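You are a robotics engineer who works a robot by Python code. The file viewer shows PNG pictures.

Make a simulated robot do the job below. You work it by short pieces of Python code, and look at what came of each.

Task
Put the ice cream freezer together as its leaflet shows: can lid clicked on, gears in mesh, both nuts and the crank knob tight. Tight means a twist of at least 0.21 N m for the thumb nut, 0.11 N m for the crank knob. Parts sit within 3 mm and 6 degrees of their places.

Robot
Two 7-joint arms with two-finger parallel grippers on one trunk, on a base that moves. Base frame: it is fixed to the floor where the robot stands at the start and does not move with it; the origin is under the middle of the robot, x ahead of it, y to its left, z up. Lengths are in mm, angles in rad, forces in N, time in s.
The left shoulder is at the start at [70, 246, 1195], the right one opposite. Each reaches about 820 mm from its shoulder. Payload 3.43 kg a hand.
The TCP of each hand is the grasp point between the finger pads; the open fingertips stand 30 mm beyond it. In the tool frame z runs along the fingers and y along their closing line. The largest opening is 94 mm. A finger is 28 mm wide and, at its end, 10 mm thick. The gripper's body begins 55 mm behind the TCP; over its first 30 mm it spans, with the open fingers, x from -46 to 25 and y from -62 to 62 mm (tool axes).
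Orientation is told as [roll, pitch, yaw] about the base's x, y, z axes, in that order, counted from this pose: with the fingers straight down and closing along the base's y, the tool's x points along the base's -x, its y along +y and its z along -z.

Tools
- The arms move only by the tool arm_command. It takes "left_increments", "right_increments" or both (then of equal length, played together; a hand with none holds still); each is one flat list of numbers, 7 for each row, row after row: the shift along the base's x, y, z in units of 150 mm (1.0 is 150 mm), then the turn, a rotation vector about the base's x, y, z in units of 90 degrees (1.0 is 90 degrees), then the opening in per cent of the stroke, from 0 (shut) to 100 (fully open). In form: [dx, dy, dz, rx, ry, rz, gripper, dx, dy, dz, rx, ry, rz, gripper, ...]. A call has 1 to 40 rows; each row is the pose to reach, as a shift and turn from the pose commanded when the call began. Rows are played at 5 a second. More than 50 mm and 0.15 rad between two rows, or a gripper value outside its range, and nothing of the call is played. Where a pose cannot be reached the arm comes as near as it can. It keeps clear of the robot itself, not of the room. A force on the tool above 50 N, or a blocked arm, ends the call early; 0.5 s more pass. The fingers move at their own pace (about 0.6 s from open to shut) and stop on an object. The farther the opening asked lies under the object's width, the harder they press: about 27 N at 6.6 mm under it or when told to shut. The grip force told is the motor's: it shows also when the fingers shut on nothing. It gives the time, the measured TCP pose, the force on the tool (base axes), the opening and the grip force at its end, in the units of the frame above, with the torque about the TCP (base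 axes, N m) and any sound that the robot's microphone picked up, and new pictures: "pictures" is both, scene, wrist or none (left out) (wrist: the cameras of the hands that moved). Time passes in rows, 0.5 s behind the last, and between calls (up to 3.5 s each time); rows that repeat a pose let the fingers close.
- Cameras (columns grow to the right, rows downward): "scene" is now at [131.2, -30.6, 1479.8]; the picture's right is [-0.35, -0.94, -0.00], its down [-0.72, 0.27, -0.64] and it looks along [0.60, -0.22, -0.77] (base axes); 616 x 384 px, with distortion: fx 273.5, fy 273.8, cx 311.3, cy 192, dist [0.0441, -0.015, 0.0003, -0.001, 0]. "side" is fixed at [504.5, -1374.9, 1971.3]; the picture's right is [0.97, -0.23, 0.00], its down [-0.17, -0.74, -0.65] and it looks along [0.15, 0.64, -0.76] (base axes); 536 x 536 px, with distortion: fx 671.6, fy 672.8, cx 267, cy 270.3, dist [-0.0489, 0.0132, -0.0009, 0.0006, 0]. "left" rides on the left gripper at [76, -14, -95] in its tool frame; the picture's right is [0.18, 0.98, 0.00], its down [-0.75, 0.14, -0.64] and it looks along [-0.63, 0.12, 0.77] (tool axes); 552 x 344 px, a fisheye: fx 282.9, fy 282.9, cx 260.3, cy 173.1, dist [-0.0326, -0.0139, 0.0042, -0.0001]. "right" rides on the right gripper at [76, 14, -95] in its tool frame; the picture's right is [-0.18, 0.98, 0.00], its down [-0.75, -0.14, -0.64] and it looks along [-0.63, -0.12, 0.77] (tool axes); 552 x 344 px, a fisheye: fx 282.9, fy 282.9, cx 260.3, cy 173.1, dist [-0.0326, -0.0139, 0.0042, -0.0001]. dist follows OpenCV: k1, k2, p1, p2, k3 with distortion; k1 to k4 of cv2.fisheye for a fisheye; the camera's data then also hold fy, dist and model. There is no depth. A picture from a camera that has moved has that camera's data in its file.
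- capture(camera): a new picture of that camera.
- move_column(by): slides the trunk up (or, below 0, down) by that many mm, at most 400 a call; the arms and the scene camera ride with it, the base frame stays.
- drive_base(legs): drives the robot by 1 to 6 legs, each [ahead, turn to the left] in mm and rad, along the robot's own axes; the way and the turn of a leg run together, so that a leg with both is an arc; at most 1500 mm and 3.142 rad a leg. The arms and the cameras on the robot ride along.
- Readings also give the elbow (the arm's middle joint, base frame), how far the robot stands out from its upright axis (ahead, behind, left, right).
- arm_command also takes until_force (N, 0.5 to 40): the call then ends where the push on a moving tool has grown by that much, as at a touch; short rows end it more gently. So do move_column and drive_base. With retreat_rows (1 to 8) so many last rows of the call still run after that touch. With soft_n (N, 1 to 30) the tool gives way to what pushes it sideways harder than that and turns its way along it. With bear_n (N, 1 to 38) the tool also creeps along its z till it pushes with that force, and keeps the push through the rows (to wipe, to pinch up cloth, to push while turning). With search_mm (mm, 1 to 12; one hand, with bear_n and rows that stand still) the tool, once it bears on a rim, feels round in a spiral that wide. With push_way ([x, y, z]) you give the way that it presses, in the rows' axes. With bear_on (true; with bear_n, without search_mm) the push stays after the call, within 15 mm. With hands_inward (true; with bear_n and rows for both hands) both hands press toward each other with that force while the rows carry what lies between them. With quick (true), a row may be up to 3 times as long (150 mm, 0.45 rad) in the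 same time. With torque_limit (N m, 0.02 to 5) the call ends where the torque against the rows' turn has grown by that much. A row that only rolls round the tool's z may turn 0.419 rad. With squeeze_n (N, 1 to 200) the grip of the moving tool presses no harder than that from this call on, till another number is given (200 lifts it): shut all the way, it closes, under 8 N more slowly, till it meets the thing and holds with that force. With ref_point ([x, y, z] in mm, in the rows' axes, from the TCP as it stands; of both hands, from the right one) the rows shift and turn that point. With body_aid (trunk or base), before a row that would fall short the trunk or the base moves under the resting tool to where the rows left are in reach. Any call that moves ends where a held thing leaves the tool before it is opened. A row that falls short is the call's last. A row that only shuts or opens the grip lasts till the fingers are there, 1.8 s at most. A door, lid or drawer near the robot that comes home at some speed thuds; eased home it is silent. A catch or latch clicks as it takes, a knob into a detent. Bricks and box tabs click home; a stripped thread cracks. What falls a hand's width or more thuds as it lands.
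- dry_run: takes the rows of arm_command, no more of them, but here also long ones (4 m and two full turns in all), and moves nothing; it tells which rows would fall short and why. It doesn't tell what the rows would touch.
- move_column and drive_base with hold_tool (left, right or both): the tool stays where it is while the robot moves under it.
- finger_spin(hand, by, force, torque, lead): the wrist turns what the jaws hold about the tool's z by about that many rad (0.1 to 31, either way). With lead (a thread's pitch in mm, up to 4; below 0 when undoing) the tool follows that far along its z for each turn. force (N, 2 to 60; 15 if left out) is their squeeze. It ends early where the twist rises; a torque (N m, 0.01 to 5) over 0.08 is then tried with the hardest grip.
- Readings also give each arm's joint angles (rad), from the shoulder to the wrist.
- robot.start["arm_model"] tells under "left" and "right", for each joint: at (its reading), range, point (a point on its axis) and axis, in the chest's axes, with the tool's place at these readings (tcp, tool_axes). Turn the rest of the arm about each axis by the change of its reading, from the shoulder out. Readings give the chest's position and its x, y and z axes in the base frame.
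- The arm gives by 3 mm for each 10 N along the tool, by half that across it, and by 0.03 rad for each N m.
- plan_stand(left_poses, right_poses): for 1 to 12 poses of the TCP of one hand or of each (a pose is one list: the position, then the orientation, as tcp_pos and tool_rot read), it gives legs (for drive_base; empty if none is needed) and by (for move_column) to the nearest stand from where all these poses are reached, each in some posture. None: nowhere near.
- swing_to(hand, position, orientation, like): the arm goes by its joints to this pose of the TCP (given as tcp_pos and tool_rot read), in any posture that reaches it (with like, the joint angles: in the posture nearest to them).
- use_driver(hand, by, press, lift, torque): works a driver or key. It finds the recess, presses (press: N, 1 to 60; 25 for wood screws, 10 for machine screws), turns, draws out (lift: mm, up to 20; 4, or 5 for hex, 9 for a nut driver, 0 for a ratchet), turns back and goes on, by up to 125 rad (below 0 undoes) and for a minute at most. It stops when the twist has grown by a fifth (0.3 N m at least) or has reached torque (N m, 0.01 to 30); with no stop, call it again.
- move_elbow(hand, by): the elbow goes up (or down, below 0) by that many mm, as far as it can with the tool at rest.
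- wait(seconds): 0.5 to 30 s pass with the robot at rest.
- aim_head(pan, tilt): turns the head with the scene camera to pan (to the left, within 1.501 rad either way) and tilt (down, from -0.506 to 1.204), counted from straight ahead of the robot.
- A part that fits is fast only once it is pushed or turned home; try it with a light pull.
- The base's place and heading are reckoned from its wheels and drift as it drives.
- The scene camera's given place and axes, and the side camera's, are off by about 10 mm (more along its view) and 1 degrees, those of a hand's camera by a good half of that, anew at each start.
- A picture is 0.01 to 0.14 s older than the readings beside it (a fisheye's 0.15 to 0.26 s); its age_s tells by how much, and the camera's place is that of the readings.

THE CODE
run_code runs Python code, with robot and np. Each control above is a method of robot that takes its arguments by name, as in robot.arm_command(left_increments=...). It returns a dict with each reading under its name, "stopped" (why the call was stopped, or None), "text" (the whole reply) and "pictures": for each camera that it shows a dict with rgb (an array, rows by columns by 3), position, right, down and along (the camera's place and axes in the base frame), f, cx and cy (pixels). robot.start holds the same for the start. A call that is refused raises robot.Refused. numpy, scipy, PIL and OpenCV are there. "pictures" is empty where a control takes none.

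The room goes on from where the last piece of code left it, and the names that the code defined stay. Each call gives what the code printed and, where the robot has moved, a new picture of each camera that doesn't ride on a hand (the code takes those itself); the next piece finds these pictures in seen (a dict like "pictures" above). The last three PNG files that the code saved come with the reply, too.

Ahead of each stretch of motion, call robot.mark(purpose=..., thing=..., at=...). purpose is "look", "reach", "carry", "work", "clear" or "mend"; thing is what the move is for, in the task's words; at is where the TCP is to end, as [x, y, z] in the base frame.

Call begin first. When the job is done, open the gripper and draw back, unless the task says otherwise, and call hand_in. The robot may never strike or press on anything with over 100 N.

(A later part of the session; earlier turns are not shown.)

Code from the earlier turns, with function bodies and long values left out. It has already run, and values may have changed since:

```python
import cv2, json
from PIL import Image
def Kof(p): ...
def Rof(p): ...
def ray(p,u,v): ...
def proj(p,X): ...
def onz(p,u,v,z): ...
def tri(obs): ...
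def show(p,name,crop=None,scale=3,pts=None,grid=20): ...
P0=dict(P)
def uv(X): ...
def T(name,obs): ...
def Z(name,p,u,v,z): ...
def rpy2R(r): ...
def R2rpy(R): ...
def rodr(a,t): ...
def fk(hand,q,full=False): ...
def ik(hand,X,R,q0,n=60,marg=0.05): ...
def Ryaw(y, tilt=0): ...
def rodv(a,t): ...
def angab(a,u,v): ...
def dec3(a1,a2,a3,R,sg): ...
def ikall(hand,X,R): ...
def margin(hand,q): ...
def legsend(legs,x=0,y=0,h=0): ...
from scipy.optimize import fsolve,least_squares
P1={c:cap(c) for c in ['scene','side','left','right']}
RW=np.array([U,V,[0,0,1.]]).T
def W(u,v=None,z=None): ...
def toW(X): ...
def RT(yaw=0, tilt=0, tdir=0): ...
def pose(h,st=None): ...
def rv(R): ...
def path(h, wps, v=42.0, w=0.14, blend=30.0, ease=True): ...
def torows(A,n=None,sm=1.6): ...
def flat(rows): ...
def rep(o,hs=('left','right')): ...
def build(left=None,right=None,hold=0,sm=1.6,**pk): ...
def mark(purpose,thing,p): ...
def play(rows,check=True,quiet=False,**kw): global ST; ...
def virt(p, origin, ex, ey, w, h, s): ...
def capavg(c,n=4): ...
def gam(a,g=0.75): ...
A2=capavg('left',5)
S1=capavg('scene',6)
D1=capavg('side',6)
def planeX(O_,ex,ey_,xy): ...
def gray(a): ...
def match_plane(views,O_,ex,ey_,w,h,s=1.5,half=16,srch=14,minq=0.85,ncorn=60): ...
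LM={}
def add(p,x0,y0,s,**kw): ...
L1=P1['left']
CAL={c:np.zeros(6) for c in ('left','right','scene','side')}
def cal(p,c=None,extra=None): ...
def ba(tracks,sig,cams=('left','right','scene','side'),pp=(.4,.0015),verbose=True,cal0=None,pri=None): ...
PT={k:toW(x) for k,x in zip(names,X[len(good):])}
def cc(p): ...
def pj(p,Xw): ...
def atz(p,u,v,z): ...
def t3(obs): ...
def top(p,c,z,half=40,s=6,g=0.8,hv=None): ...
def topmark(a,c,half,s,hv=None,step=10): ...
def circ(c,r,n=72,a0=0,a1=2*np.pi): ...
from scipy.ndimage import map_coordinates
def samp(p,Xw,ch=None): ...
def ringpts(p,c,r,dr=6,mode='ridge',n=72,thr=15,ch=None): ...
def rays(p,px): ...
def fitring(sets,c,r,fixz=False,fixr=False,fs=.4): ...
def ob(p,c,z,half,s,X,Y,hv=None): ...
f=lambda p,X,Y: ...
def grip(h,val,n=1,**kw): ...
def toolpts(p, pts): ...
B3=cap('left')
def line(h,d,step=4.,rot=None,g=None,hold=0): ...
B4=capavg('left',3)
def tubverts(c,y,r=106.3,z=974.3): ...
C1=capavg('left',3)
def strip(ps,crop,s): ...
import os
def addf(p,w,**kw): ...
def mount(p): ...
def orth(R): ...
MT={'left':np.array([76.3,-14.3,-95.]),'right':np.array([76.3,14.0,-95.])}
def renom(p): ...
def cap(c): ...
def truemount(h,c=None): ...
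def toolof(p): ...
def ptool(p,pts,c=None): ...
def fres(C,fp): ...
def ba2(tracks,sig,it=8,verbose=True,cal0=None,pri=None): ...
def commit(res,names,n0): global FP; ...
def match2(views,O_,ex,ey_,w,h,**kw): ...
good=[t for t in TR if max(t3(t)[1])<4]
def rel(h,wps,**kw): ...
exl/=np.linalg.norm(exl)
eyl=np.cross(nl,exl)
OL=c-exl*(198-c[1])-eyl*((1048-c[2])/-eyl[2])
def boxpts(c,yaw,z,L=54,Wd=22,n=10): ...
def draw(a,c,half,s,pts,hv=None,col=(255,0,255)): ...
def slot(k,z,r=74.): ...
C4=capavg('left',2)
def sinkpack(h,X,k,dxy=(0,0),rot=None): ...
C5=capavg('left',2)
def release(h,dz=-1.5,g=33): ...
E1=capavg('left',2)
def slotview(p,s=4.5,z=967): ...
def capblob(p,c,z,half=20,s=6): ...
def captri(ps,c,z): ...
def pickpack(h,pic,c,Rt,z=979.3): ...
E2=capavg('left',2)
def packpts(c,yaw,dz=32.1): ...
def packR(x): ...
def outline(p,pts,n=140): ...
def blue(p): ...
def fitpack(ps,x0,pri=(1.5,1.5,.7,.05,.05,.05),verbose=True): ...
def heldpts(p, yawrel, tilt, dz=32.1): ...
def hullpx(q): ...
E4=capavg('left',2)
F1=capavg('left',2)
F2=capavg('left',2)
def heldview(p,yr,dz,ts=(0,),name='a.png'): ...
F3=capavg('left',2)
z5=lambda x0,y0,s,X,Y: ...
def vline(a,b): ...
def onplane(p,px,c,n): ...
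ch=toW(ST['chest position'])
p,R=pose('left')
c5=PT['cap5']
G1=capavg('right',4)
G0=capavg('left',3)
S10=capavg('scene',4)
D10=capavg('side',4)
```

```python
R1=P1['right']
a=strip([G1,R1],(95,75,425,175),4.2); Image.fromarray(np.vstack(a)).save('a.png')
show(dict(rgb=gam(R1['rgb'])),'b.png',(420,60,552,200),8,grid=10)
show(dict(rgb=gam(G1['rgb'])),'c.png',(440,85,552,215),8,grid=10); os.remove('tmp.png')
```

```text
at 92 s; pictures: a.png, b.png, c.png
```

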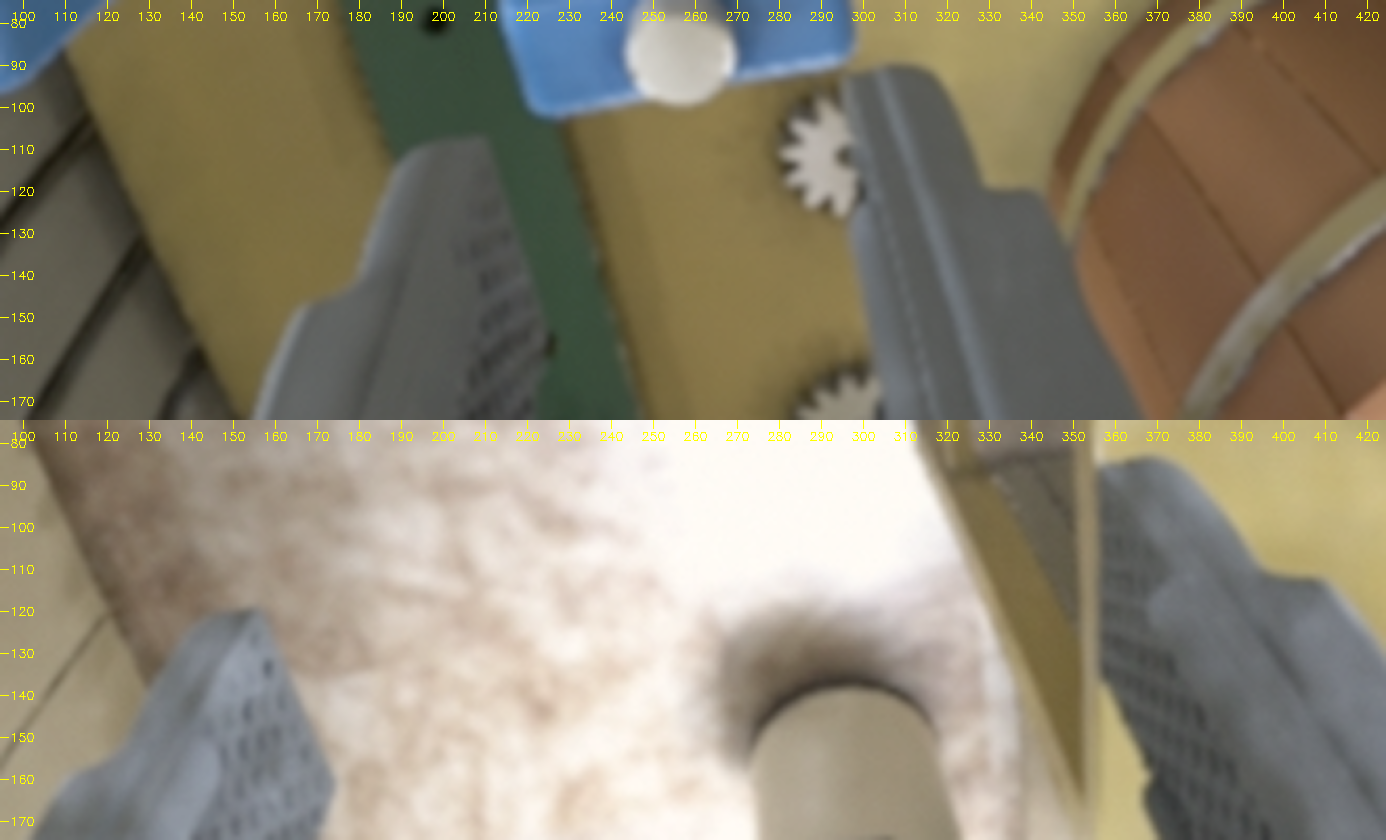

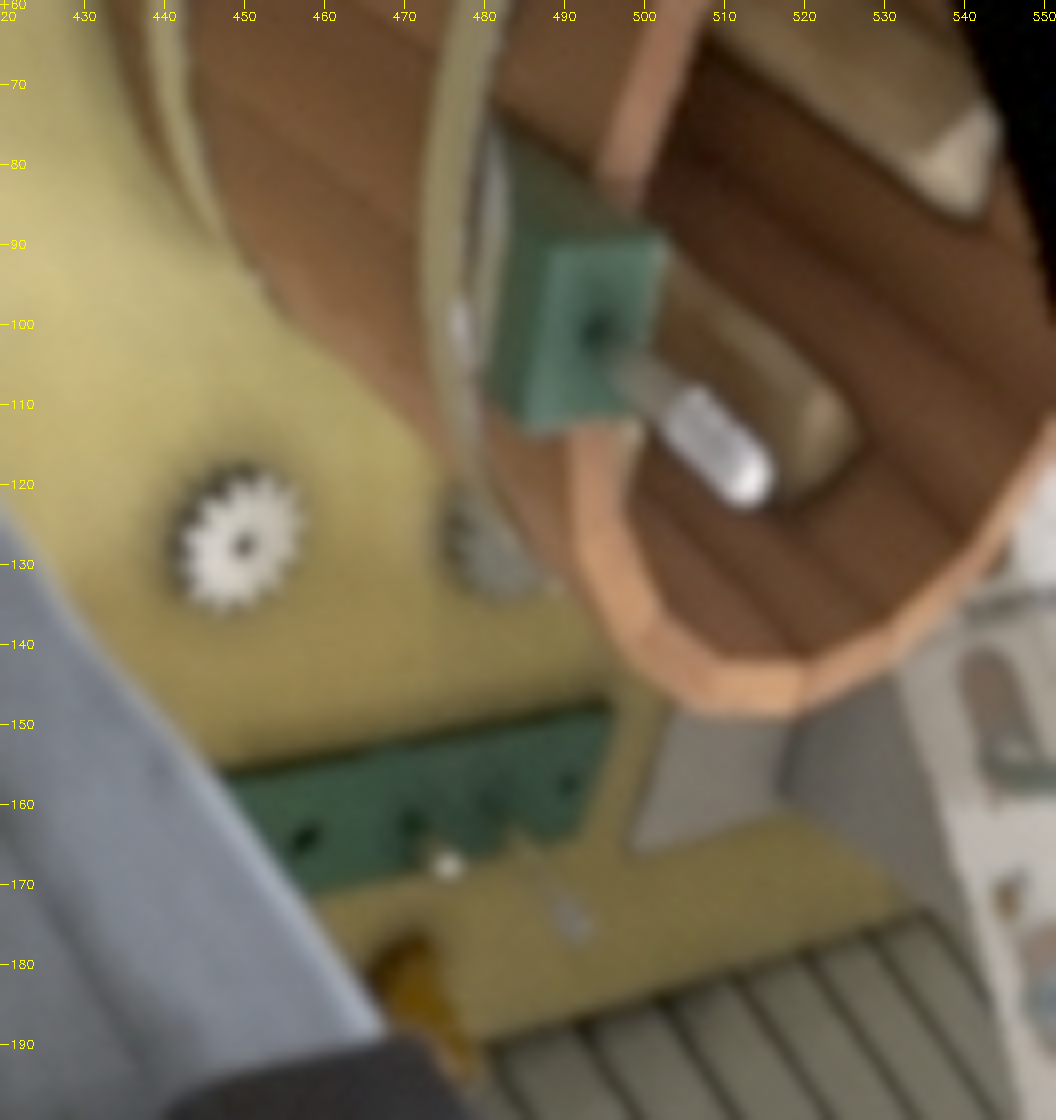

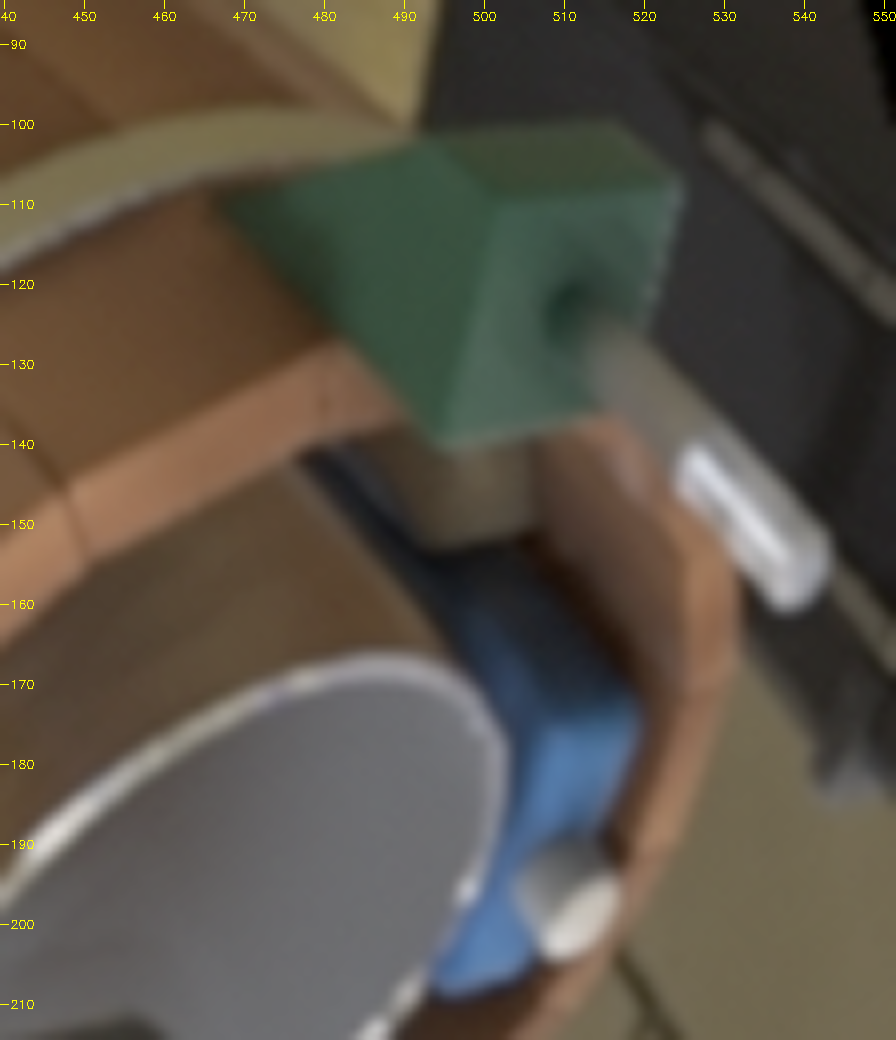

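```python
zz=lambda X,Y: z5(95,75,4.2,X,Y%420)
addf(G1,38.1,tl=zz(488,136),tr=zz(843,73),sl=zz(301,303),sr=zz(1041,191))
addf(R1,94.2,tl=zz(256,609),tr=zz(1101,467),sl=zz(72,778),sr=zz(1328,581))
add(G1,0,0,2.5,cap5=(643,218),cap6=(183,178),barR=(497,200),barL=(606,531),idl=(573,477),post=(586,563),bg=(755,447))
add(G1,440,85,8,studR=(796,577),eRof=(497,201),eRon=(683,180),eRif=(441,452),c180=(580,917))
add(R1,420,60,8,sg=(246,544),barC=(305,839),barL=(569,786),idl=(447,865),post=(577,925),studR=(751,482),eRof=(522,437),eRon=(552,241),eRin=(667,233))
add(D1,120,190,4.5,eRon=(299,700),eRof=(385,702),eRin=(299,653),eRif=(383,654))
add(S1,110,120,4,eRon=(941,438),eRof=(917,398),eRif=(869,416),cap6=(820,88))
LM['c180'].append((S10,*pj(S10,capblob(S10,slot(180,0),979,10))[0]));LM['c180'].append((D10,*pj(D10,capblob(D10,slot(180,0),979,10))[0]))
add(C4,130,0,4,bg=(293,334),barC=(63,412),barL=(255,556),idl=(119,492),studL=(815,326),hub=(1037,99),pin_top=(73,644),post=(159,573),eLon=(857,268),eLof=(768,343))
add(C5,0,0,2.4,barR=(114,271),barL=(418,486),studL=(993,574),sp2=(228,452),eLof=(901,494),eLon=(1008,423),eLif=(840,437),hub=(1066,137),nut1=(59,73),lid=(1139,555),knob=(1160,375))
add(E2,130,0,4,barC=(21,540),barL=(209,659),hub=(915,174))
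add(E4,0,0,2.4,hub=(965,202),lid=(1107,583),knob=(1104,415))
add(F1,0,0,2,hub=(663,145),lid=(1003,336),knob=(908,218),cap1=(516,199),dash=(977,512))
add(F3,0,0,2.4,hub=(1055,152),knob=(1243,268),lid=(1299,410))
add(G0,0,0,2,knob=(286,202),hub=(239,368),lid=(474,14),tb0=(696,85),tb1=(801,170),tb2=(831,198),tb3=(852,217),tb4=(875,242))
add(E1,0,0,2,tb0=(586,164),tb1=(544,320),tb2=(532,365),tb3=(522,396),tb4=(514,432))
add(D1,120,190,4.5,knob=(205,81)); add(D1,300,60,7,tb4=(319,646)); add(P1['left'],0,0,2,dash=(1033,122))
LM['dash'].append((D1,200.7,142.3)); LM['lid'].append((D1,198.5,153.2)); add(S1,0,0,2,dash=(35,705))
TR2=match2([A2,G0,E1,C1,L1,S10],OL,exl,eyl,410,300,srch=10,minq=.88,ncorn=50)
good2=good+[t for t in TR2 if max(t3(t)[1])<4]; print(len(good2))
names=[k for k in LM if len(LM[k])>1]
res=ba2(good2+[LM[k] for k in names],[.3]*len(good2)+[.5]*len(names))
for k,x in zip(names,res[2][len(good2):]): print(k,toW(x).round(1),end='; ')
```

```text
206
left [ 0.6 -1.3  3.3] [-0.0035 -0.0046  0.0003] +- [0.2 0.6 0.7] [0.0013 0.001  0.0009]
right [ 0.8  1.  13.6] [ 0.0065 -0.0042  0.001 ] +- [0.3 0.7 0.7] [0.0024 0.0021 0.0014]
scene [ 1.  -1.1 -3.4] [-0.0138  0.0003  0.0107] +- [1.  1.3 1.2] [0.0019 0.0017 0.0013]
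side [18.2 -9.9  9.4] [-0.0071 -0.0051  0.0087] +- [2.8 2.6 2.8] [0.0018 0.002  0.0016]
finger [14.1  0.6 29.5 14.  14.5  1.3] res 2.6 1.06
  left 2 187 med 0.06 max 0.53 [ 0.7 -0.1 -0.1] [ 0.0006 -0.0021  0.0003]
  left 14 137 med 0.07 max 1.26 [ 0.  -0.1  1. ] [-0.0023 -0.001  -0.0003]
  left 5 91 med 0.08 max 1.05 [-0.1  0.8  0.3] [ 0.0085 -0.0055  0.004 ]
  scene 3 87 med 0.10 max 1.90 [ 0.  -0.3  0.2] [ 0.0004 -0.0001 -0.0001]
  left 6 58 med 0.07 max 0.33 [ 0.2  0.1 -0.4] [-0.0005  0.0008 -0.0016]
  left 8 125 med 0.06 max 0.61 [ 0.1 -0.4  0.2] [-0.0006 -0.0013 -0.0013]
  left 1 115 med 0.07 max 1.15 [ 0.5  0.9 -1.1] [-0.0012  0.0031  0.    ]
  left None 200 med 0.08 max 1.25 [0.6 1.5 0.6] [ 0.0003  0.0015 -0.001 ]
  left 11 37 med 0.10 max 0.42 [-0.5 -0.6  0.6] [-0.0022  0.001   0.0017]
  scene 15 73 med 0.06 max 0.35 [ 0.1  0.2 -0. ] [-0.0002 -0.0001 -0.0001]
  left 38 58 med 0.09 max 0.93 [ 0.1 -0.4  0.1] [ 0.0005 -0.001   0.0003]
  scene 39 72 med 0.08 max 0.42 [-0.1  0.1 -0.2] [-0.0003  0.0002  0.0003]
  left 24 62 med 0.07 max 0.42 [-1.1  0.4 -0.8] [-0.0001  0.0031 -0.0006]
  side 4 30 med 0.33 max 2.22 [-0. -0.  0.] [-0.  0. -0.]
  left 23 11 med 0.45 max 0.93 [-0.4 -1.1 -0.3] [-0.0012 -0.0006 -0.0024]
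  left 20 10 med 0.31 max 0.72 [-0.3  0.2 -0.2] [ 0.0002  0.0009 -0.0011]
  right None 9 med 0.26 max 0.57 [-0.2 -0.1  0.1] [ 0.0006  0.0001 -0.    ]
  left 27 4 med 0.15 max 0.33 [ 0.1  0.4 -0.2] [ 0.0009  0.0006 -0.0003]
  right 37 12 med 0.28 max 0.90 [0.2 0.2 0.5] [-0.0007 -0.0001 -0.0005]
  left 30 4 med 0.15 max 0.24 [ 0.3 -0.2 -0.3] [-0.0002 -0.0005  0.    ]
  left 31 5 med 0.26 max 0.44 [ 0.1 -0.6  0.3] [-0.0012  0.0008  0.0012]
  left 35 3 med 0.34 max 0.43 [-0.  -0.4 -0.2] [-0.001  -0.0005  0.0012]
  side 40 1 med 0.30 max 0.30 [0. 0. 0.] [ 0. -0.  0.]
sp1 [ 859.9 -241.8  810.7]; sp2 [1062.4 -370.3  808.7]; pin_top [1063.2 -305.4  851. ]; barC [ 988.1 -375.3  807.5]; barL [ 987.9 -257.3  807.6]; barR [ 988.7 -493.3  808.3]; nut1 [ 899.4 -582.6  812.1]; cap5 [ 910.6 -530.2  957. ]; cap1 [ 570.9 -273.4  956.5]; studL [ 710.6 -264.3 1028.7]; studR [ 717.7 -499.4 1028.8]; post [ 987.2 -298.1  867.1]; hub [ 581.7 -182.1  810.8]; sg [ 878.9 -427.7  809.4]; bg [ 884.9 -316.6  809.9]; idl [ 988.3 -332.1  831.7]; eLin [ 695.2 -278.2  987.8]; eLon [ 694.2 -251.2  988.4]; eLof [ 725.6 -250.4  988.2]; eLif [ 726.5 -277.5  988.2]; cap6 [1035.2 -577.5  955.8]; cap2 [765.5  11.9 957.3]; cap3 [770.2 217.  953.8]; eRof [ 734.4 -513.1  988. ]; eRon [ 701.1 -514.4  987.8]; eRif [ 730.9 -484.   986.6]; c180 [ 639.4 -384.7  977.2]; eRin [ 699.2 -487.7  989.3]; lid [642.5 228.3 820.3]; knob [576.7  26.1 808. ]; dash [ 677.3   45.5 1000.9]; tb0 [802.1 267.8 806.5]; tb1 [923.3 268.1 801.1]; tb2 [966.1 268.  801.3]; tb3 [1008.3  268.6  791.6]; tb4 [1039.6  267.7  804.2];
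at 92 s; pictures: none, as the robot has not moved
```

```python
commit(res,names,len(good2))
TUB=np.array([714.0,-382.0]); TY=np.radians(1.55)
print(truemount('right')[0],toolof(G1)[0])
c5=capblob(G1,PT['cap5'],958,10); print(c5); c6=capblob(G1,PT['cap6'],957,10); print(c6)
Image.fromarray(np.hstack([draw(topmark(top(G1,c5,946,40,6),c5,40,6),c5,40,6,boxpts(c5,0,946)),draw(topmark(top(G1,c6,945,40,6),c6,40,6),c6,40,6,boxpts(c6,np.pi/2,945))])).save('b.png')
a=slotview(S10,z=970); draw(a,TUB,115,4.5,np.vstack([tubverts(TUB,TY,z=970.5),tubverts(TUB,TY,96,z=970.5)]),col=(0,255,0)); Image.fromarray(a).save('a.png')
```

```text
[ 66.89124324  13.00730699 -85.21690327] [ 909.65894826 -531.43483195 1037.23468696]
[ 911.14830904 -529.16411013  958.        ]
[1033.03090201 -576.14108657  957.        ]
at 92 s; pictures: b.png, a.png
```

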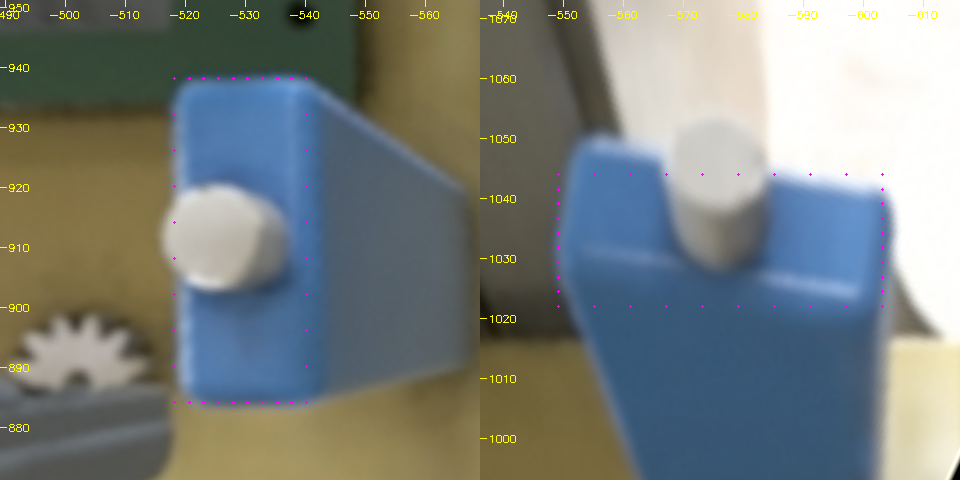

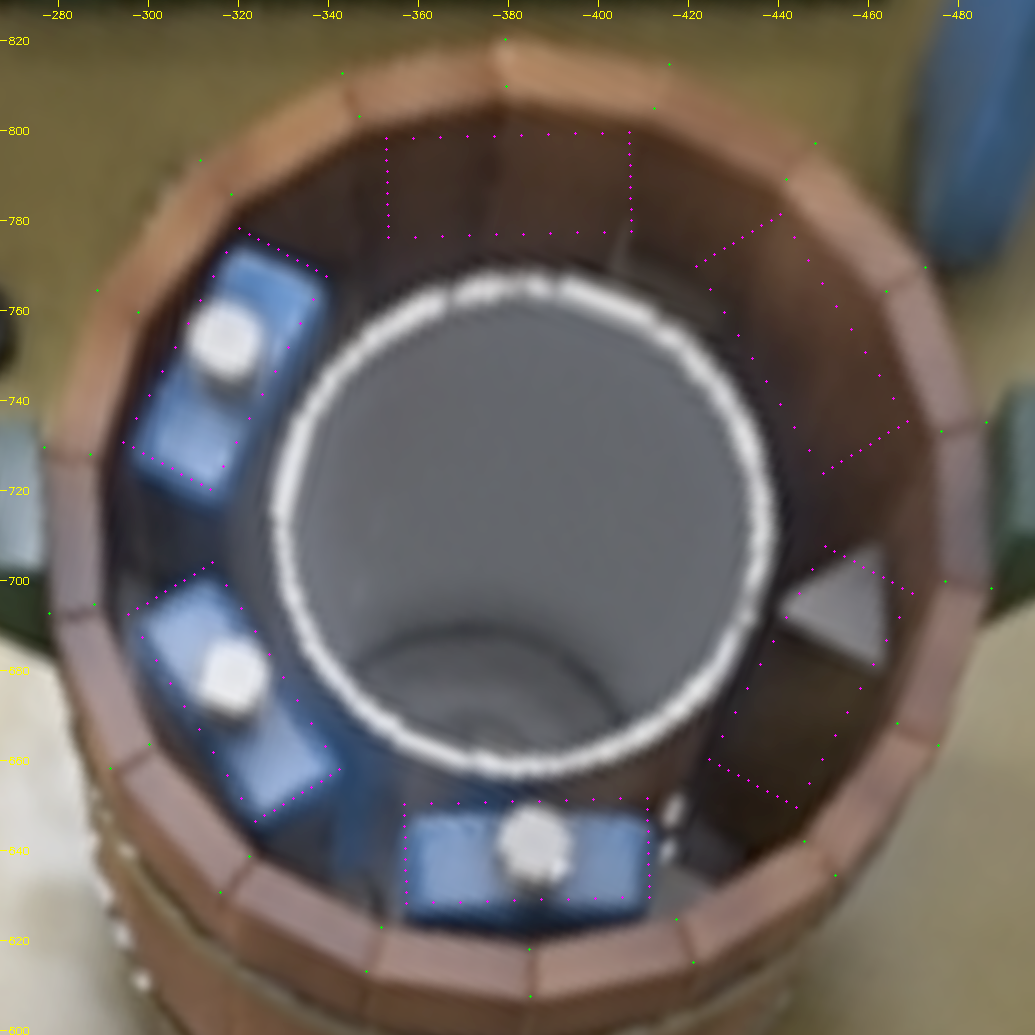

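```python
pickpack('right',G1,np.array([911.1,-529.7,958]),RT(np.radians(90.8)),978.3)
p,R=pose('right'); Rs=RT(np.radians(61.5))
mark('carry','ice pack',slot(240,998))
play(build(right=[([p[0],p[1],1040],None,0,30),([p[0]-25,p[1]+15,1215],RT(np.radians(85)),0,38),([695,-445,1220],Rs,0,36),(slot(240,1200),None,0,25),(slot(240,1165),None,0,20)],hold=1))
G2=capavg('right',3); S11=capavg('scene',3)
X,R=toolof(G2); print(X,R2rpy(R),slot(240,0))
def heldview(p,yr,dz,ts=(0,),name='a.png',crop=(195,5,325,175)):
    ims=[]
    for t in ts:
        show(dict(rgb=gam(p['rgb'],.6)),name,crop,6,pts=hullpx(ptool(p,heldpts(p,yr,t,dz))),grid=10); ims.append(np.array(Image.open(name)))
    Image.fromarray(np.hstack(ims)).save(name)
heldview(G2,np.pi/2,31.2)
pts=np.vstack([packpts(X,np.radians(151.5),31.2),tubverts(TUB,TY,z=970),tubverts(TUB,TY,96,z=970)])
show(G2,'b.png',scale=2.4,pts=pj(G2,pts))
show(S11,'c.png',(220,160,400,330),5,pts=pj(S11,pts))
```

```text
t=94 stopped=None
 right p=[ 912.  -529.6  981. ] rpy=[-5.000e-03  1.000e-03  1.583e+00] F=[-0.5  0.9  1.5] T=[-0.01 -0.01 -0.01] w=15.2 gf=26.6 q=[ 2.18 -0.15 -0.11  1.22  0.52 -1.14 -1.36]
 right joints allow a turn about the tool's z of: [2.094, -2.443] | left_mean force: [-0.38, -0.1, -0.22] | right_mean force: [-0.1, -0.13, 0.51]
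t=98 stopped=None
 right p=[ 679.6 -447.5 1165.4] rpy=[2.000e-03 1.000e-03 1.073e+00] F=[ 0.7 -0.8 -2.5] T=[ 0.03 -0.02  0.05] w=15.0 gf=26.8 q=[ 2.82  0.61  0.74  2.1  -0.23 -1.54  0.28]
 right joints allow a turn about the tool's z of: [2.793, -4.538]
[ 679.49883298 -447.70139492 1165.21558972] [1.28875650e-03 8.98186973e-04 1.07323929e+00] [ 678.74701671 -447.06325514    0.        ]
at 98 s; pictures: scene, side, a.png, b.png, c.png
```

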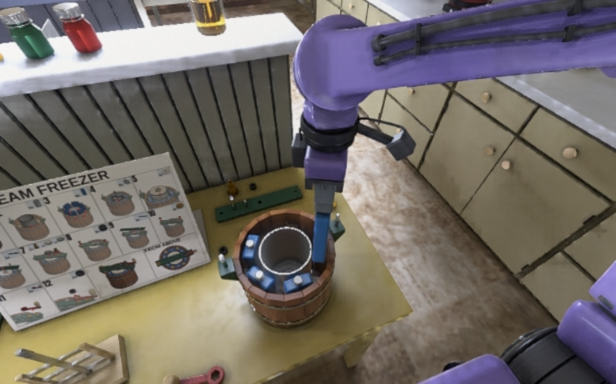

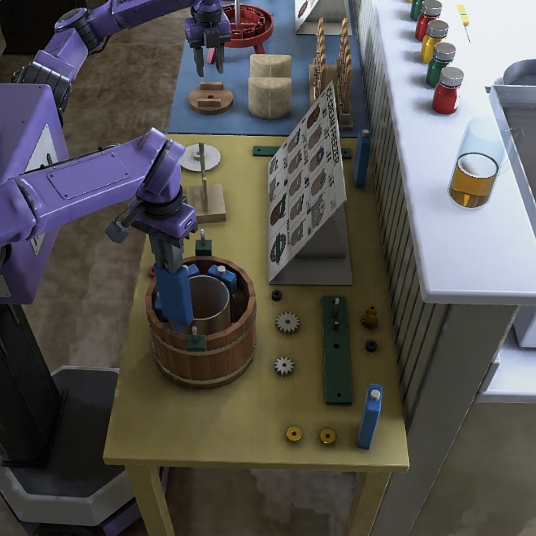

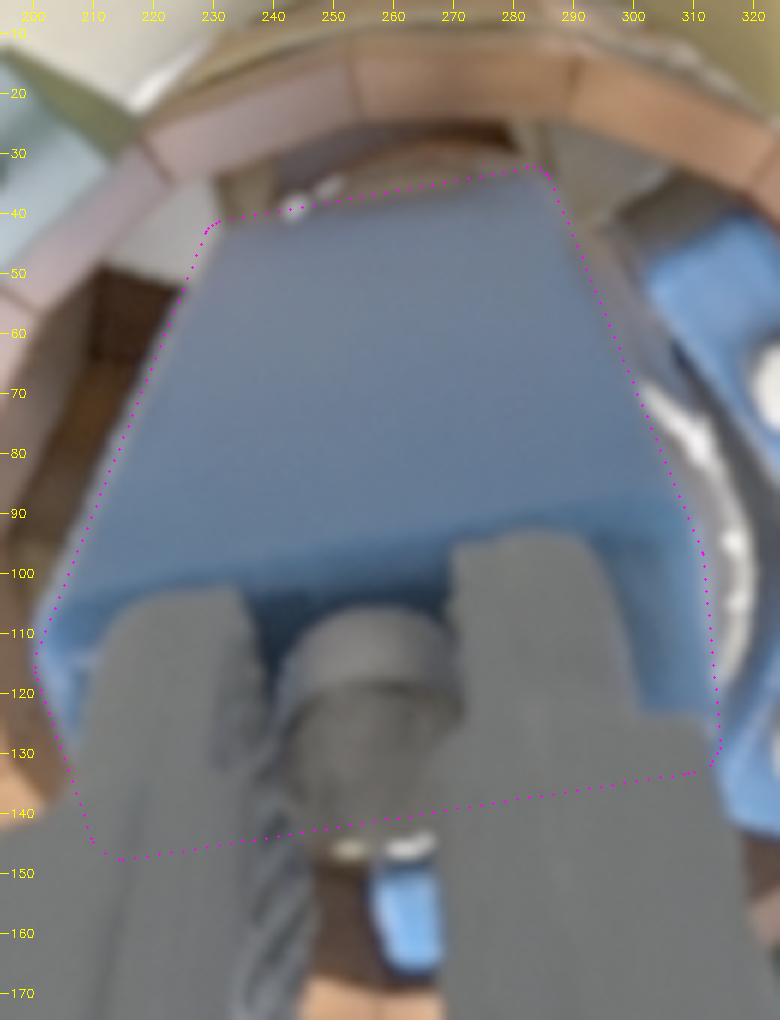

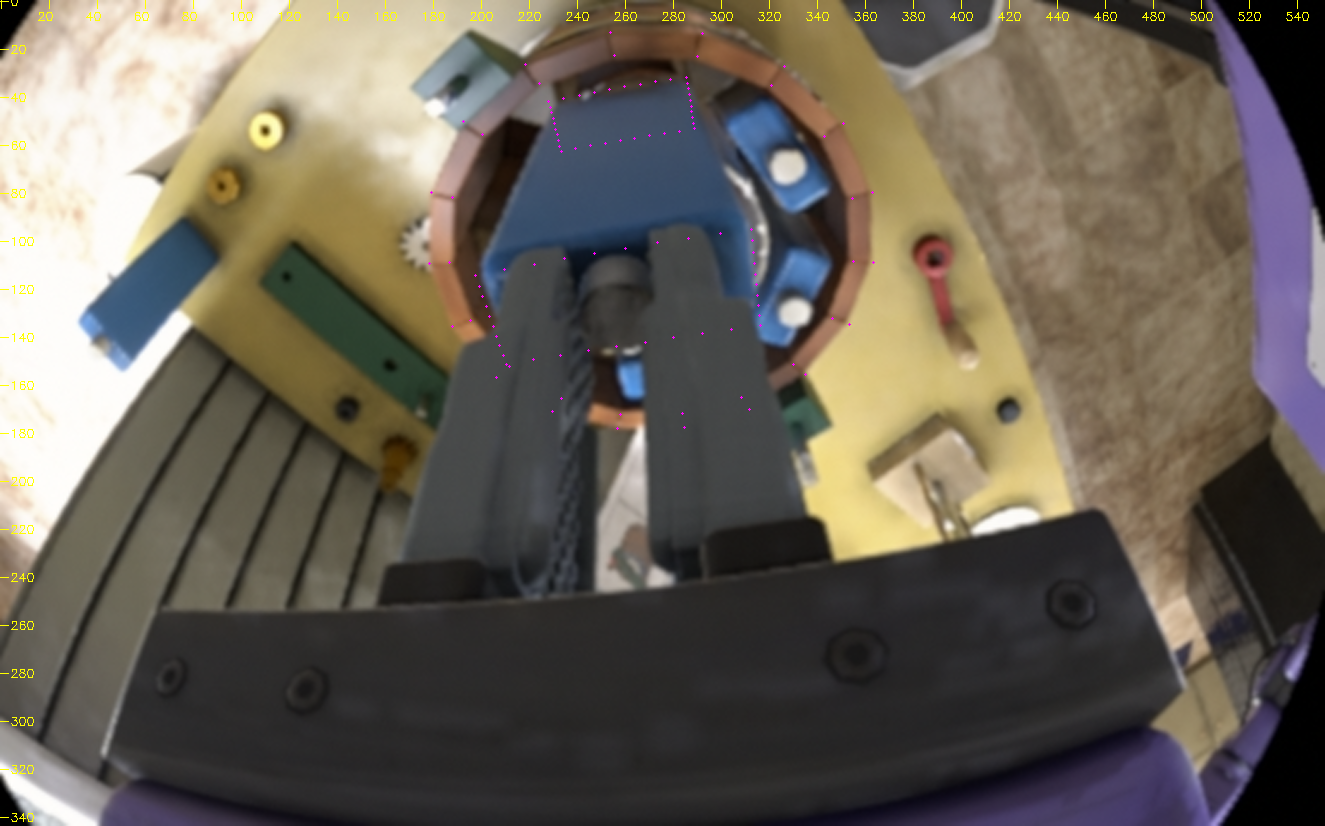

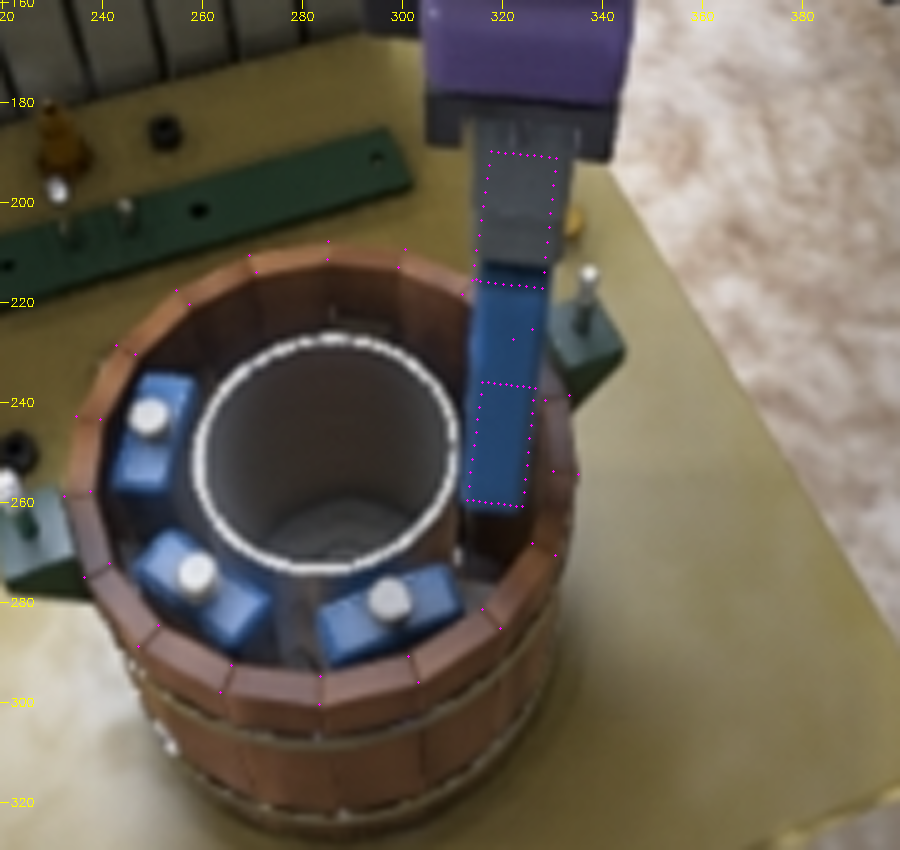

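```python
sinkpack('right',X,240,dxy=(.4,-.6),rot=np.array([-.004,0,0]))
G3=capavg('right',3); X,R=toolof(G3); print(X,R2rpy(R))
pts=np.vstack([boxpts(slot(240,0),np.radians(151.5),967),tubverts(TUB,TY,z=970),tubverts(TUB,TY,96,z=970)])
show(G3,'a.png',scale=2.4,pts=pj(G3,pts))
```

```text
t=105 stopped=stopped in row 31 (right hand): the force on the tool changed by as much as was asked; the commanded pose now lies on the row's line, as far along as the tool got
 right p=[ 681.4 -446.6 1019.5] rpy=[4.000e-03 1.000e-03 1.073e+00] F=[ 0.7 -0.6 -1.5] T=[-0.04 -0.01  0.01] w=15.0 gf=27.1 q=[ 2.49  0.61  0.7   2.24 -0.74 -1.18  0.37]
 right joints allow a turn about the tool's z of: [3.84, -4.363] | stopped in row 31 (right hand): the force on the tool changed by as much as was asked; the commanded pose now lies on the row's line, as far along as the tool got
[ 680.80674547 -445.95448494 1018.86714891] [0.00468332 0.00110313 1.0735226 ]
at 105 s; pictures: scene, side, a.png
```

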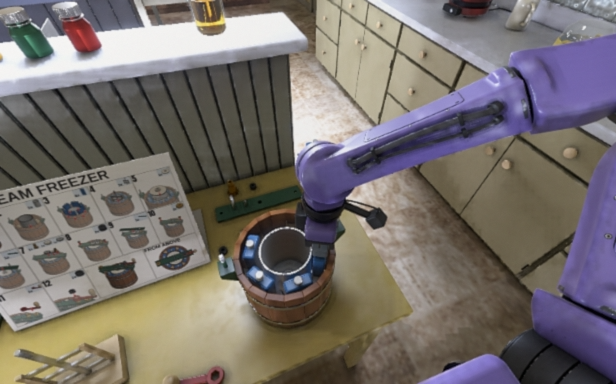

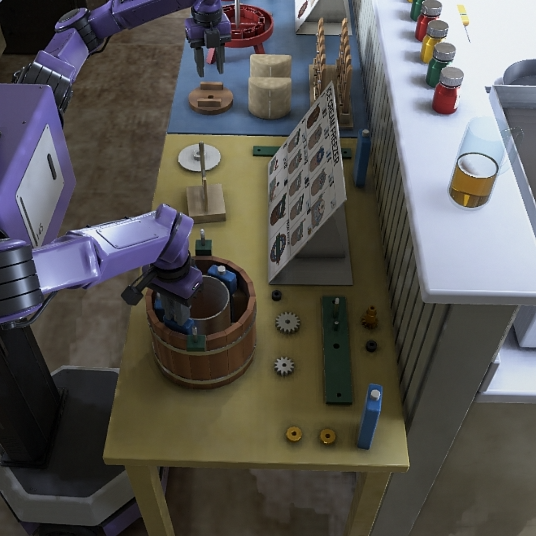

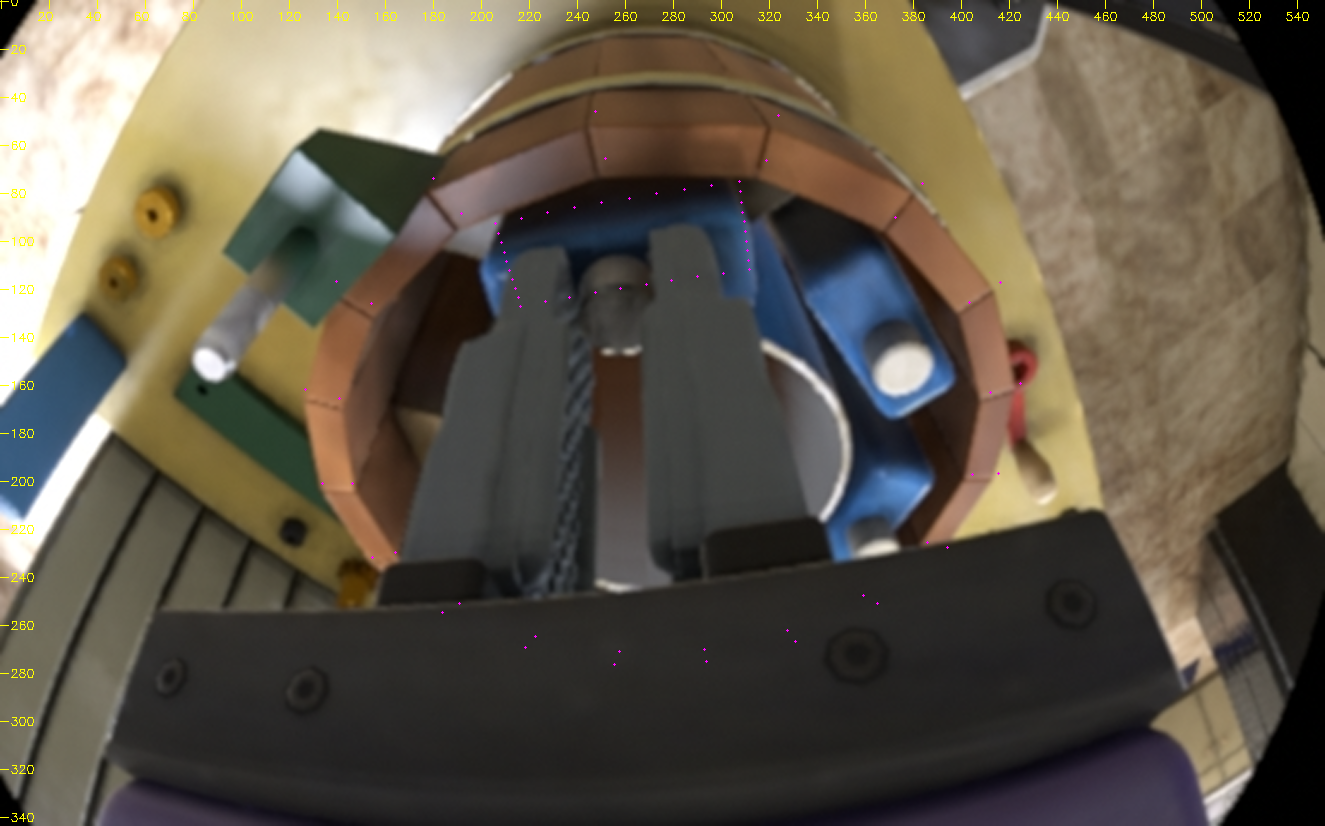

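```python
def gripmask(p):
    m=np.zeros(p['rgb'].shape[:2],np.uint8)
    if p['cam'] not in MT: return m
    w=p['st'][p['cam']+'_gripper_width']/2
    def hull(pts):
        pts=np.array(pts,float); d=np.vstack([a+(b-a)*s for a in pts for b in pts for s in (0,.25,.5)]); cv2.fillConvexPoly(m,cv2.convexHull(ptool(p,d).round().astype(np.int32)),1)
    for sg in (1,-1):
        hull([[x,sg*(w+y),z] for x in (-15,15) for y,z in ((-1,31),(10,31),(-1,-55),(11,0))]); hull([[x,sg*(w+y),z] for x in (-16,16) for y,z in ((-1,2),(16,2),(-1,-55),(22,-55))])
    hull([[x,y,z] for x in (-25,26) for y in (-64,64) for z in (-54,-80)]); m[255:,30:500]=1
    m[p['rgb'].max(2)<4]=1
    return cv2.dilate(m,np.ones((5,5),np.uint8))
RIM=dict(ro=106.3,ri=96.,z=970.)
def rimmodel(c=None,y=None,ro=None,ri=None,z=None):
    c=TUB if c is None else c; y=TY if y is None else y
    Vo=tubverts(c,y,ro or RIM['ro'],z or RIM['z']);Vi=tubverts(c,y,ri or RIM['ri'],z or RIM['z']); Ps=[];Ts=[];K=[]
    for i in range(18):
        j=(i+1)%18
        for Vv,k in ((Vo,0),(Vi,1)):
            for s in (.2,.4,.6,.8): Ps.append(Vv[i]+(Vv[j]-Vv[i])*s);Ts.append(Vv[j]-Vv[i]);K.append(k)
        for s in (.3,.5,.7): Ps.append(Vi[i]+(Vo[i]-Vi[i])*s);Ts.append(Vo[i]-Vi[i]);K.append(2)
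    Ts=np.array(Ts); return np.array(Ps),Ts/np.linalg.norm(Ts,axis=1,keepdims=True),np.array(K)
def findedges(p,Ps,Ts,K,rng,mask,thr=3.):
    im=cv2.GaussianBlur(np.sqrt(gray(p['rgb']))*16,(0,0),.7); q=pj(p,Ps); t=pj(p,Ps+Ts*.5)-q; t/=np.linalg.norm(t,axis=1,keepdims=True); n=np.c_[t[:,1],-t[:,0]]
    s=np.arange(-rng-2,rng+2.01,.1); I=0
    for k in (-1,0,1):
        Q=q[:,None]+k*t[:,None]+n[:,None]*s[None,:,None]; I=I+map_coordinates(im,[Q[...,1],Q[...,0]],order=1,cval=np.nan)/3
    bad=map_coordinates(mask,[Q[...,1],Q[...,0]],order=0,cval=1).any(1)|np.isnan(I).any(1); I=np.nan_to_num(I)
    from scipy.ndimage import gaussian_filter1d
    I=gaussian_filter1d(I,4,axis=1)
    g=np.abs(I[:,25:-15]-I[:,15:-25]); v=(np.minimum(I[:,:-40],I[:,40:])-I[:,20:-20]); sc=np.where((K==2)[:,None],v,g); ss=s[20:-20]
    k=(sc*np.exp(-(ss/(1.5*rng))**2)).argmax(1); ar=np.arange(len(k)); ok=~bad&(sc[ar,k]>thr)&(k>0)&(k<len(ss)-1)
    return ok,q+n*ss[k][:,None],n
def fitpose(p,model=None,pts=(),pri=(2.5,2.5,2.5,.004,.004,.004),verbose=True,rngs=(7,4,2.5,1.5)):
    Ps,Ts,K=model or rimmodel(); mask=gripmask(p); e=np.zeros(6); p['extra']=e.copy(); X0=toolof(p)[0] if p['cam'] in MT else None
    for rng in rngs:
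        ok,q,n=findedges(p,Ps,Ts,K,rng,mask)
        def res(e):
            c=cal(p,None,e); r=[((proj(c,Ps[ok]@RW.T)-q[ok])*n[ok]).sum(1)/1.0] if ok.any() else []
            r+=[(proj(c,W(X))[0]-px)/.5 for X,px in pts]
            return np.concatenate(r+[e/pri*.5])
        s=least_squares(res,e,loss='cauchy',f_scale=max(rng/4,.5),x_scale=[1,1,1,.003,.003,.003]); e=s.x; p['extra']=e.copy()
    if verbose:
        print(p['cam'],p['id'],'n',ok.sum(),'med',np.median(np.abs(s.fun)).round(2),'extra',e[:3].round(1),e[3:].round(4),end=' ')
        if X0 is not None: X,R=toolof(p); print('tool',X.round(1),'shift',(X-X0).round(1),R2rpy(R).round(3))
        else: print()
    return ok,q,n
FIT={}
for p in (G3,G2,F3,F2,E4,E2,C5,C4,B4,S10,S11):
    old=p.get('extra'); FIT[p['id']]=fitpose(p)
ok,q,n=FIT[G3['id']]; show(G3,'a.png',scale=2.4,pts=np.vstack([pj(G3,rimmodel()[0])]))
```

```text
right 43 n 86 med 0.26 extra [ 3.2 -2.8 -3.6] [-0.002   0.0117  0.0005] tool [ 676.4 -448.3 1019.7] shift [-4.4 -2.3  0.9] [-0.004  0.005  1.066]
right 41 n 107 med 0.34 extra [ 4.3 -3.6 -6.3] [0.015  0.0117 0.0026] tool [ 673.7 -450.  1168.8] shift [-5.8 -2.3  3.6] [-0.012 -0.012  1.068]
left 35 n 80 med 0.4 extra [-0.3 -1.4 -1.4] [-0.0032 -0.0048 -0.0028] tool [ 639.3 -384.8  998.8] shift [-2.2 -0.2 -0.1] [0.007 0.009 0.04 ]
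left 33 n 122 med 0.31 extra [-0.5  0.6 -4.3] [ 0.001  -0.0002 -0.0062] tool [ 635.7 -384.8 1166. ] shift [-2.  -1.   3.7] [ 0.002 -0.004  0.035]
left 30 n 60 med 0.24 extra [ 0.5  0.2 -1.6] [ 0.002   0.0038 -0.0103] tool [ 676.8 -320.8 1000.8] shift [-0.5 -0.4  1.5] [0.011 0.027 0.521]
left 27 n 92 med 0.34 extra [-1.5  3.6 -3.4] [-0.0014  0.0012 -0.0114] tool [ 676.8 -321.2 1171. ] shift [ 1.5 -1.   4.8] [ 0.013 -0.     0.523]
left 23 n 76 med 0.46 extra [1.2 1.2 0.5] [-0.0158  0.0068 -0.0042] tool [ 749.1 -319.2  999.1] shift [-0.4  0.1 -0.8] [-0.004  0.016  0.593]
left 20 n 66 med 0.22 extra [-0.1  2.  -3. ] [-0.0005  0.0015  0.0003] tool [ 749.8 -317.3 1169.3] shift [-0.1 -0.5  3.6] [-0.002  0.002  0.599]
left 11 n 53 med 0.28 extra [ 0.7 -0.6 -0.5] [-0.004   0.0081 -0.0002] tool [ 738.4 -337.9  973.7] shift [-1.2  0.1 -0.2] [-0.009  0.007 -0.508]
scene 39 n 175 med 0.31 extra [ 0.1 -2.  -4.8] [ 0.0006 -0.0003 -0.0025] 
scene 42 n 160 med 0.29 extra [-0.1 -1.5 -4.1] [-0.0003 -0.     -0.0014]
at 105 s; pictures: a.png
```

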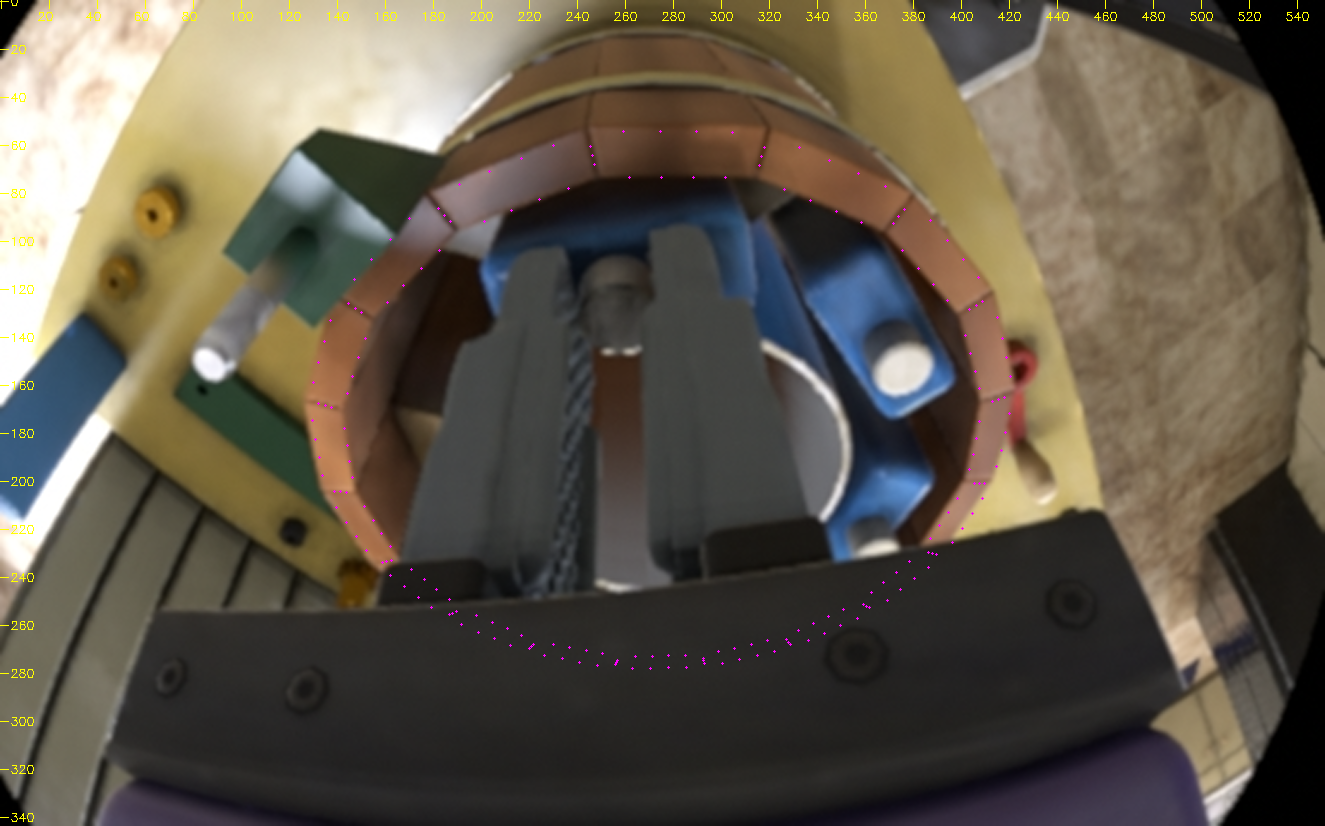

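```python
add(G3,0,0,2.4,nut1=(152,215),nut2=(115,280),barR=(202,389),sp2=(293,535),studR=(208,363),eRof=(222,249),eRon=(303,146),eRif=(314,326),c180=(903,371))
add(G2,0,0,2.4,nut1=(264,131),nut2=(222,187),barR=(286,275),barC=(390,365),sp2=(347,410),idl=(421,412),hub=(934,260),knob=(1009,412),c180=(788,167),studR=(433,106),eRon=(470,30),eRof=(411,88))
addf(G2,15.0,tl=z5(195,5,6,236,587),tr=z5(195,5,6,452,545),sr=z5(195,5,6,712,718))
names=[k for k in LM if len(LM[k])>1]
for p in (G3,G2,F3,F2,E4,E2,C5,C4,B4,S10,S11): p['extra']=None
res=ba2(good2+[LM[k] for k in names],[.3]*len(good2)+[.5]*len(names),verbose=False); commit(res,names,len(good2))
print({c:CAL[c].round(4).tolist() for c in CAL})
for p in (G1,G2,G3): print(p['extra'].round(4),toolof(p)[0].round(1),R2rpy(toolof(p)[1]).round(4))
def fitrim(ps):
    global TUB,TY
    x=np.r_[TUB,TY,RIM['ro'],RIM['ri'],RIM['z']]; masks=[gripmask(p) for p in ps]
    for rng in (4,2.5,2):
        md=lambda x: rimmodel(x[:2],x[2],x[3],x[4],x[5]); ed=[findedges(p,*md(x),rng,m) for p,m in zip(ps,masks)]
        def res(x,split=False):
            Ps=md(x)[0]; r=[((pj(p,Ps[ok])-q[ok])*n[ok]).sum(1) for p,(ok,q,n) in zip(ps,ed)]
            return r if split else np.concatenate(r)
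        x=least_squares(res,x,loss='cauchy',f_scale=.6,x_scale=[1,1,.01,1,1,1]).x
    print(x.round(3),[np.median(np.abs(r)).round(2) for r in res(x,True)]); return x
x=fitrim([S1,S10,D1,L1,C4,C5,E2,E4,F3,B4,B3,G2,G3])
```

```text
{'left': [0.4662, -1.2444, 3.2241, -0.0033, -0.005, 0.0004], 'right': [0.6027, 0.7787, 13.6598, 0.0088, -0.0057, 0.001], 'scene': [0.9241, -1.4737, -2.9055, -0.0137, 0.0008, 0.011], 'side': [19.2541, -9.7247, 10.816, -0.0075, -0.0044, 0.009]}
[ 1.380e-02  3.990e-01  5.828e-01 -1.400e-03  2.000e-04 -1.300e-03] [ 909.9 -531.4 1037.3] [5.3000e-03 3.0000e-04 1.5732e+00]
[-3.761e-01  1.319e-01 -2.974e-01  2.000e-04 -1.400e-03  1.000e-04] [ 679.6 -447.9 1165.5] [2.2000e-03 5.0000e-04 1.0742e+00]
[ 1.2120e+00 -1.7755e+00 -8.9290e-01  6.0000e-04  6.0000e-04  1.5000e-03] [ 678.7 -446.7 1018.5] [3.1000e-03 7.0000e-04 1.0743e+00]
Traceback (most recent call last):
  File "code57", line 20, in <module>
    x=fitrim([S1,S10,D1,L1,C4,C5,E2,E4,F3,B4,B3,G2,G3])
  File "code57", line 12, in fitrim
    x=np.r_[TUB,TY,RIM['ro'],RIM['ri'],RIM['z']]; masks=[gripmask(p) for p in ps]
                                                         ~~~~~~~~^^^
  File "code56", line 5, in gripmask
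    w=p['st'][p['cam']+'_gripper_width']/2
      ~^^^^^^
KeyError: 'st'
at 105 s; pictures: none, as the robot has not moved
```

```python
L1['st']={'left_gripper_width':94.2}; L1['id']=-1
x=fitrim([S1,S10,D1,L1,C4,C5,E2,E4,F3,B4,B3,G2,G3])
TUB=x[:2].copy();TY=x[2];RIM.update(ro=x[3],ri=x[4],z=x[5]); print(np.degrees(TY),PT['studL'],PT['studR'])
X,R=toolof(G3)
G4=capavg('right',3); S12=capavg('scene',4); D12=capavg('side',4)
show(dict(rgb=gam(G3['rgb'],.55)),'a.png',(170,20,350,180),6,pts=np.vstack([hullpx(ptool(G3,heldpts(G3,np.pi/2,0,33))),pj(G3,rimmodel()[0])]),grid=10)
pts=np.vstack([packpts(X,np.radians(151.5),33),circ([*TUB,833],60,72)])
show(dict(rgb=gam(S12['rgb'],.55)),'b.png',(270,220,350,310),10,pts=pj(S12,pts),grid=10)
```

```text
[ 7.14212e+02 -3.81708e+02  3.20000e-02  1.05765e+02  9.40750e+01
  9.70720e+02] [np.float64(0.32), np.float64(0.31), np.float64(0.3), np.float64(0.13), np.float64(0.21), np.float64(0.41), np.float64(0.43), np.float64(0.21), np.float64(0.3), np.float64(0.42), np.float64(0.19), np.float64(0.28), np.float64(0.25)]
1.8362993446202946 [ 710.82697719 -264.27069101 1028.80812857] [ 718.26342469 -499.56998792 1029.40914811]
at 105 s; pictures: a.png, b.png
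```

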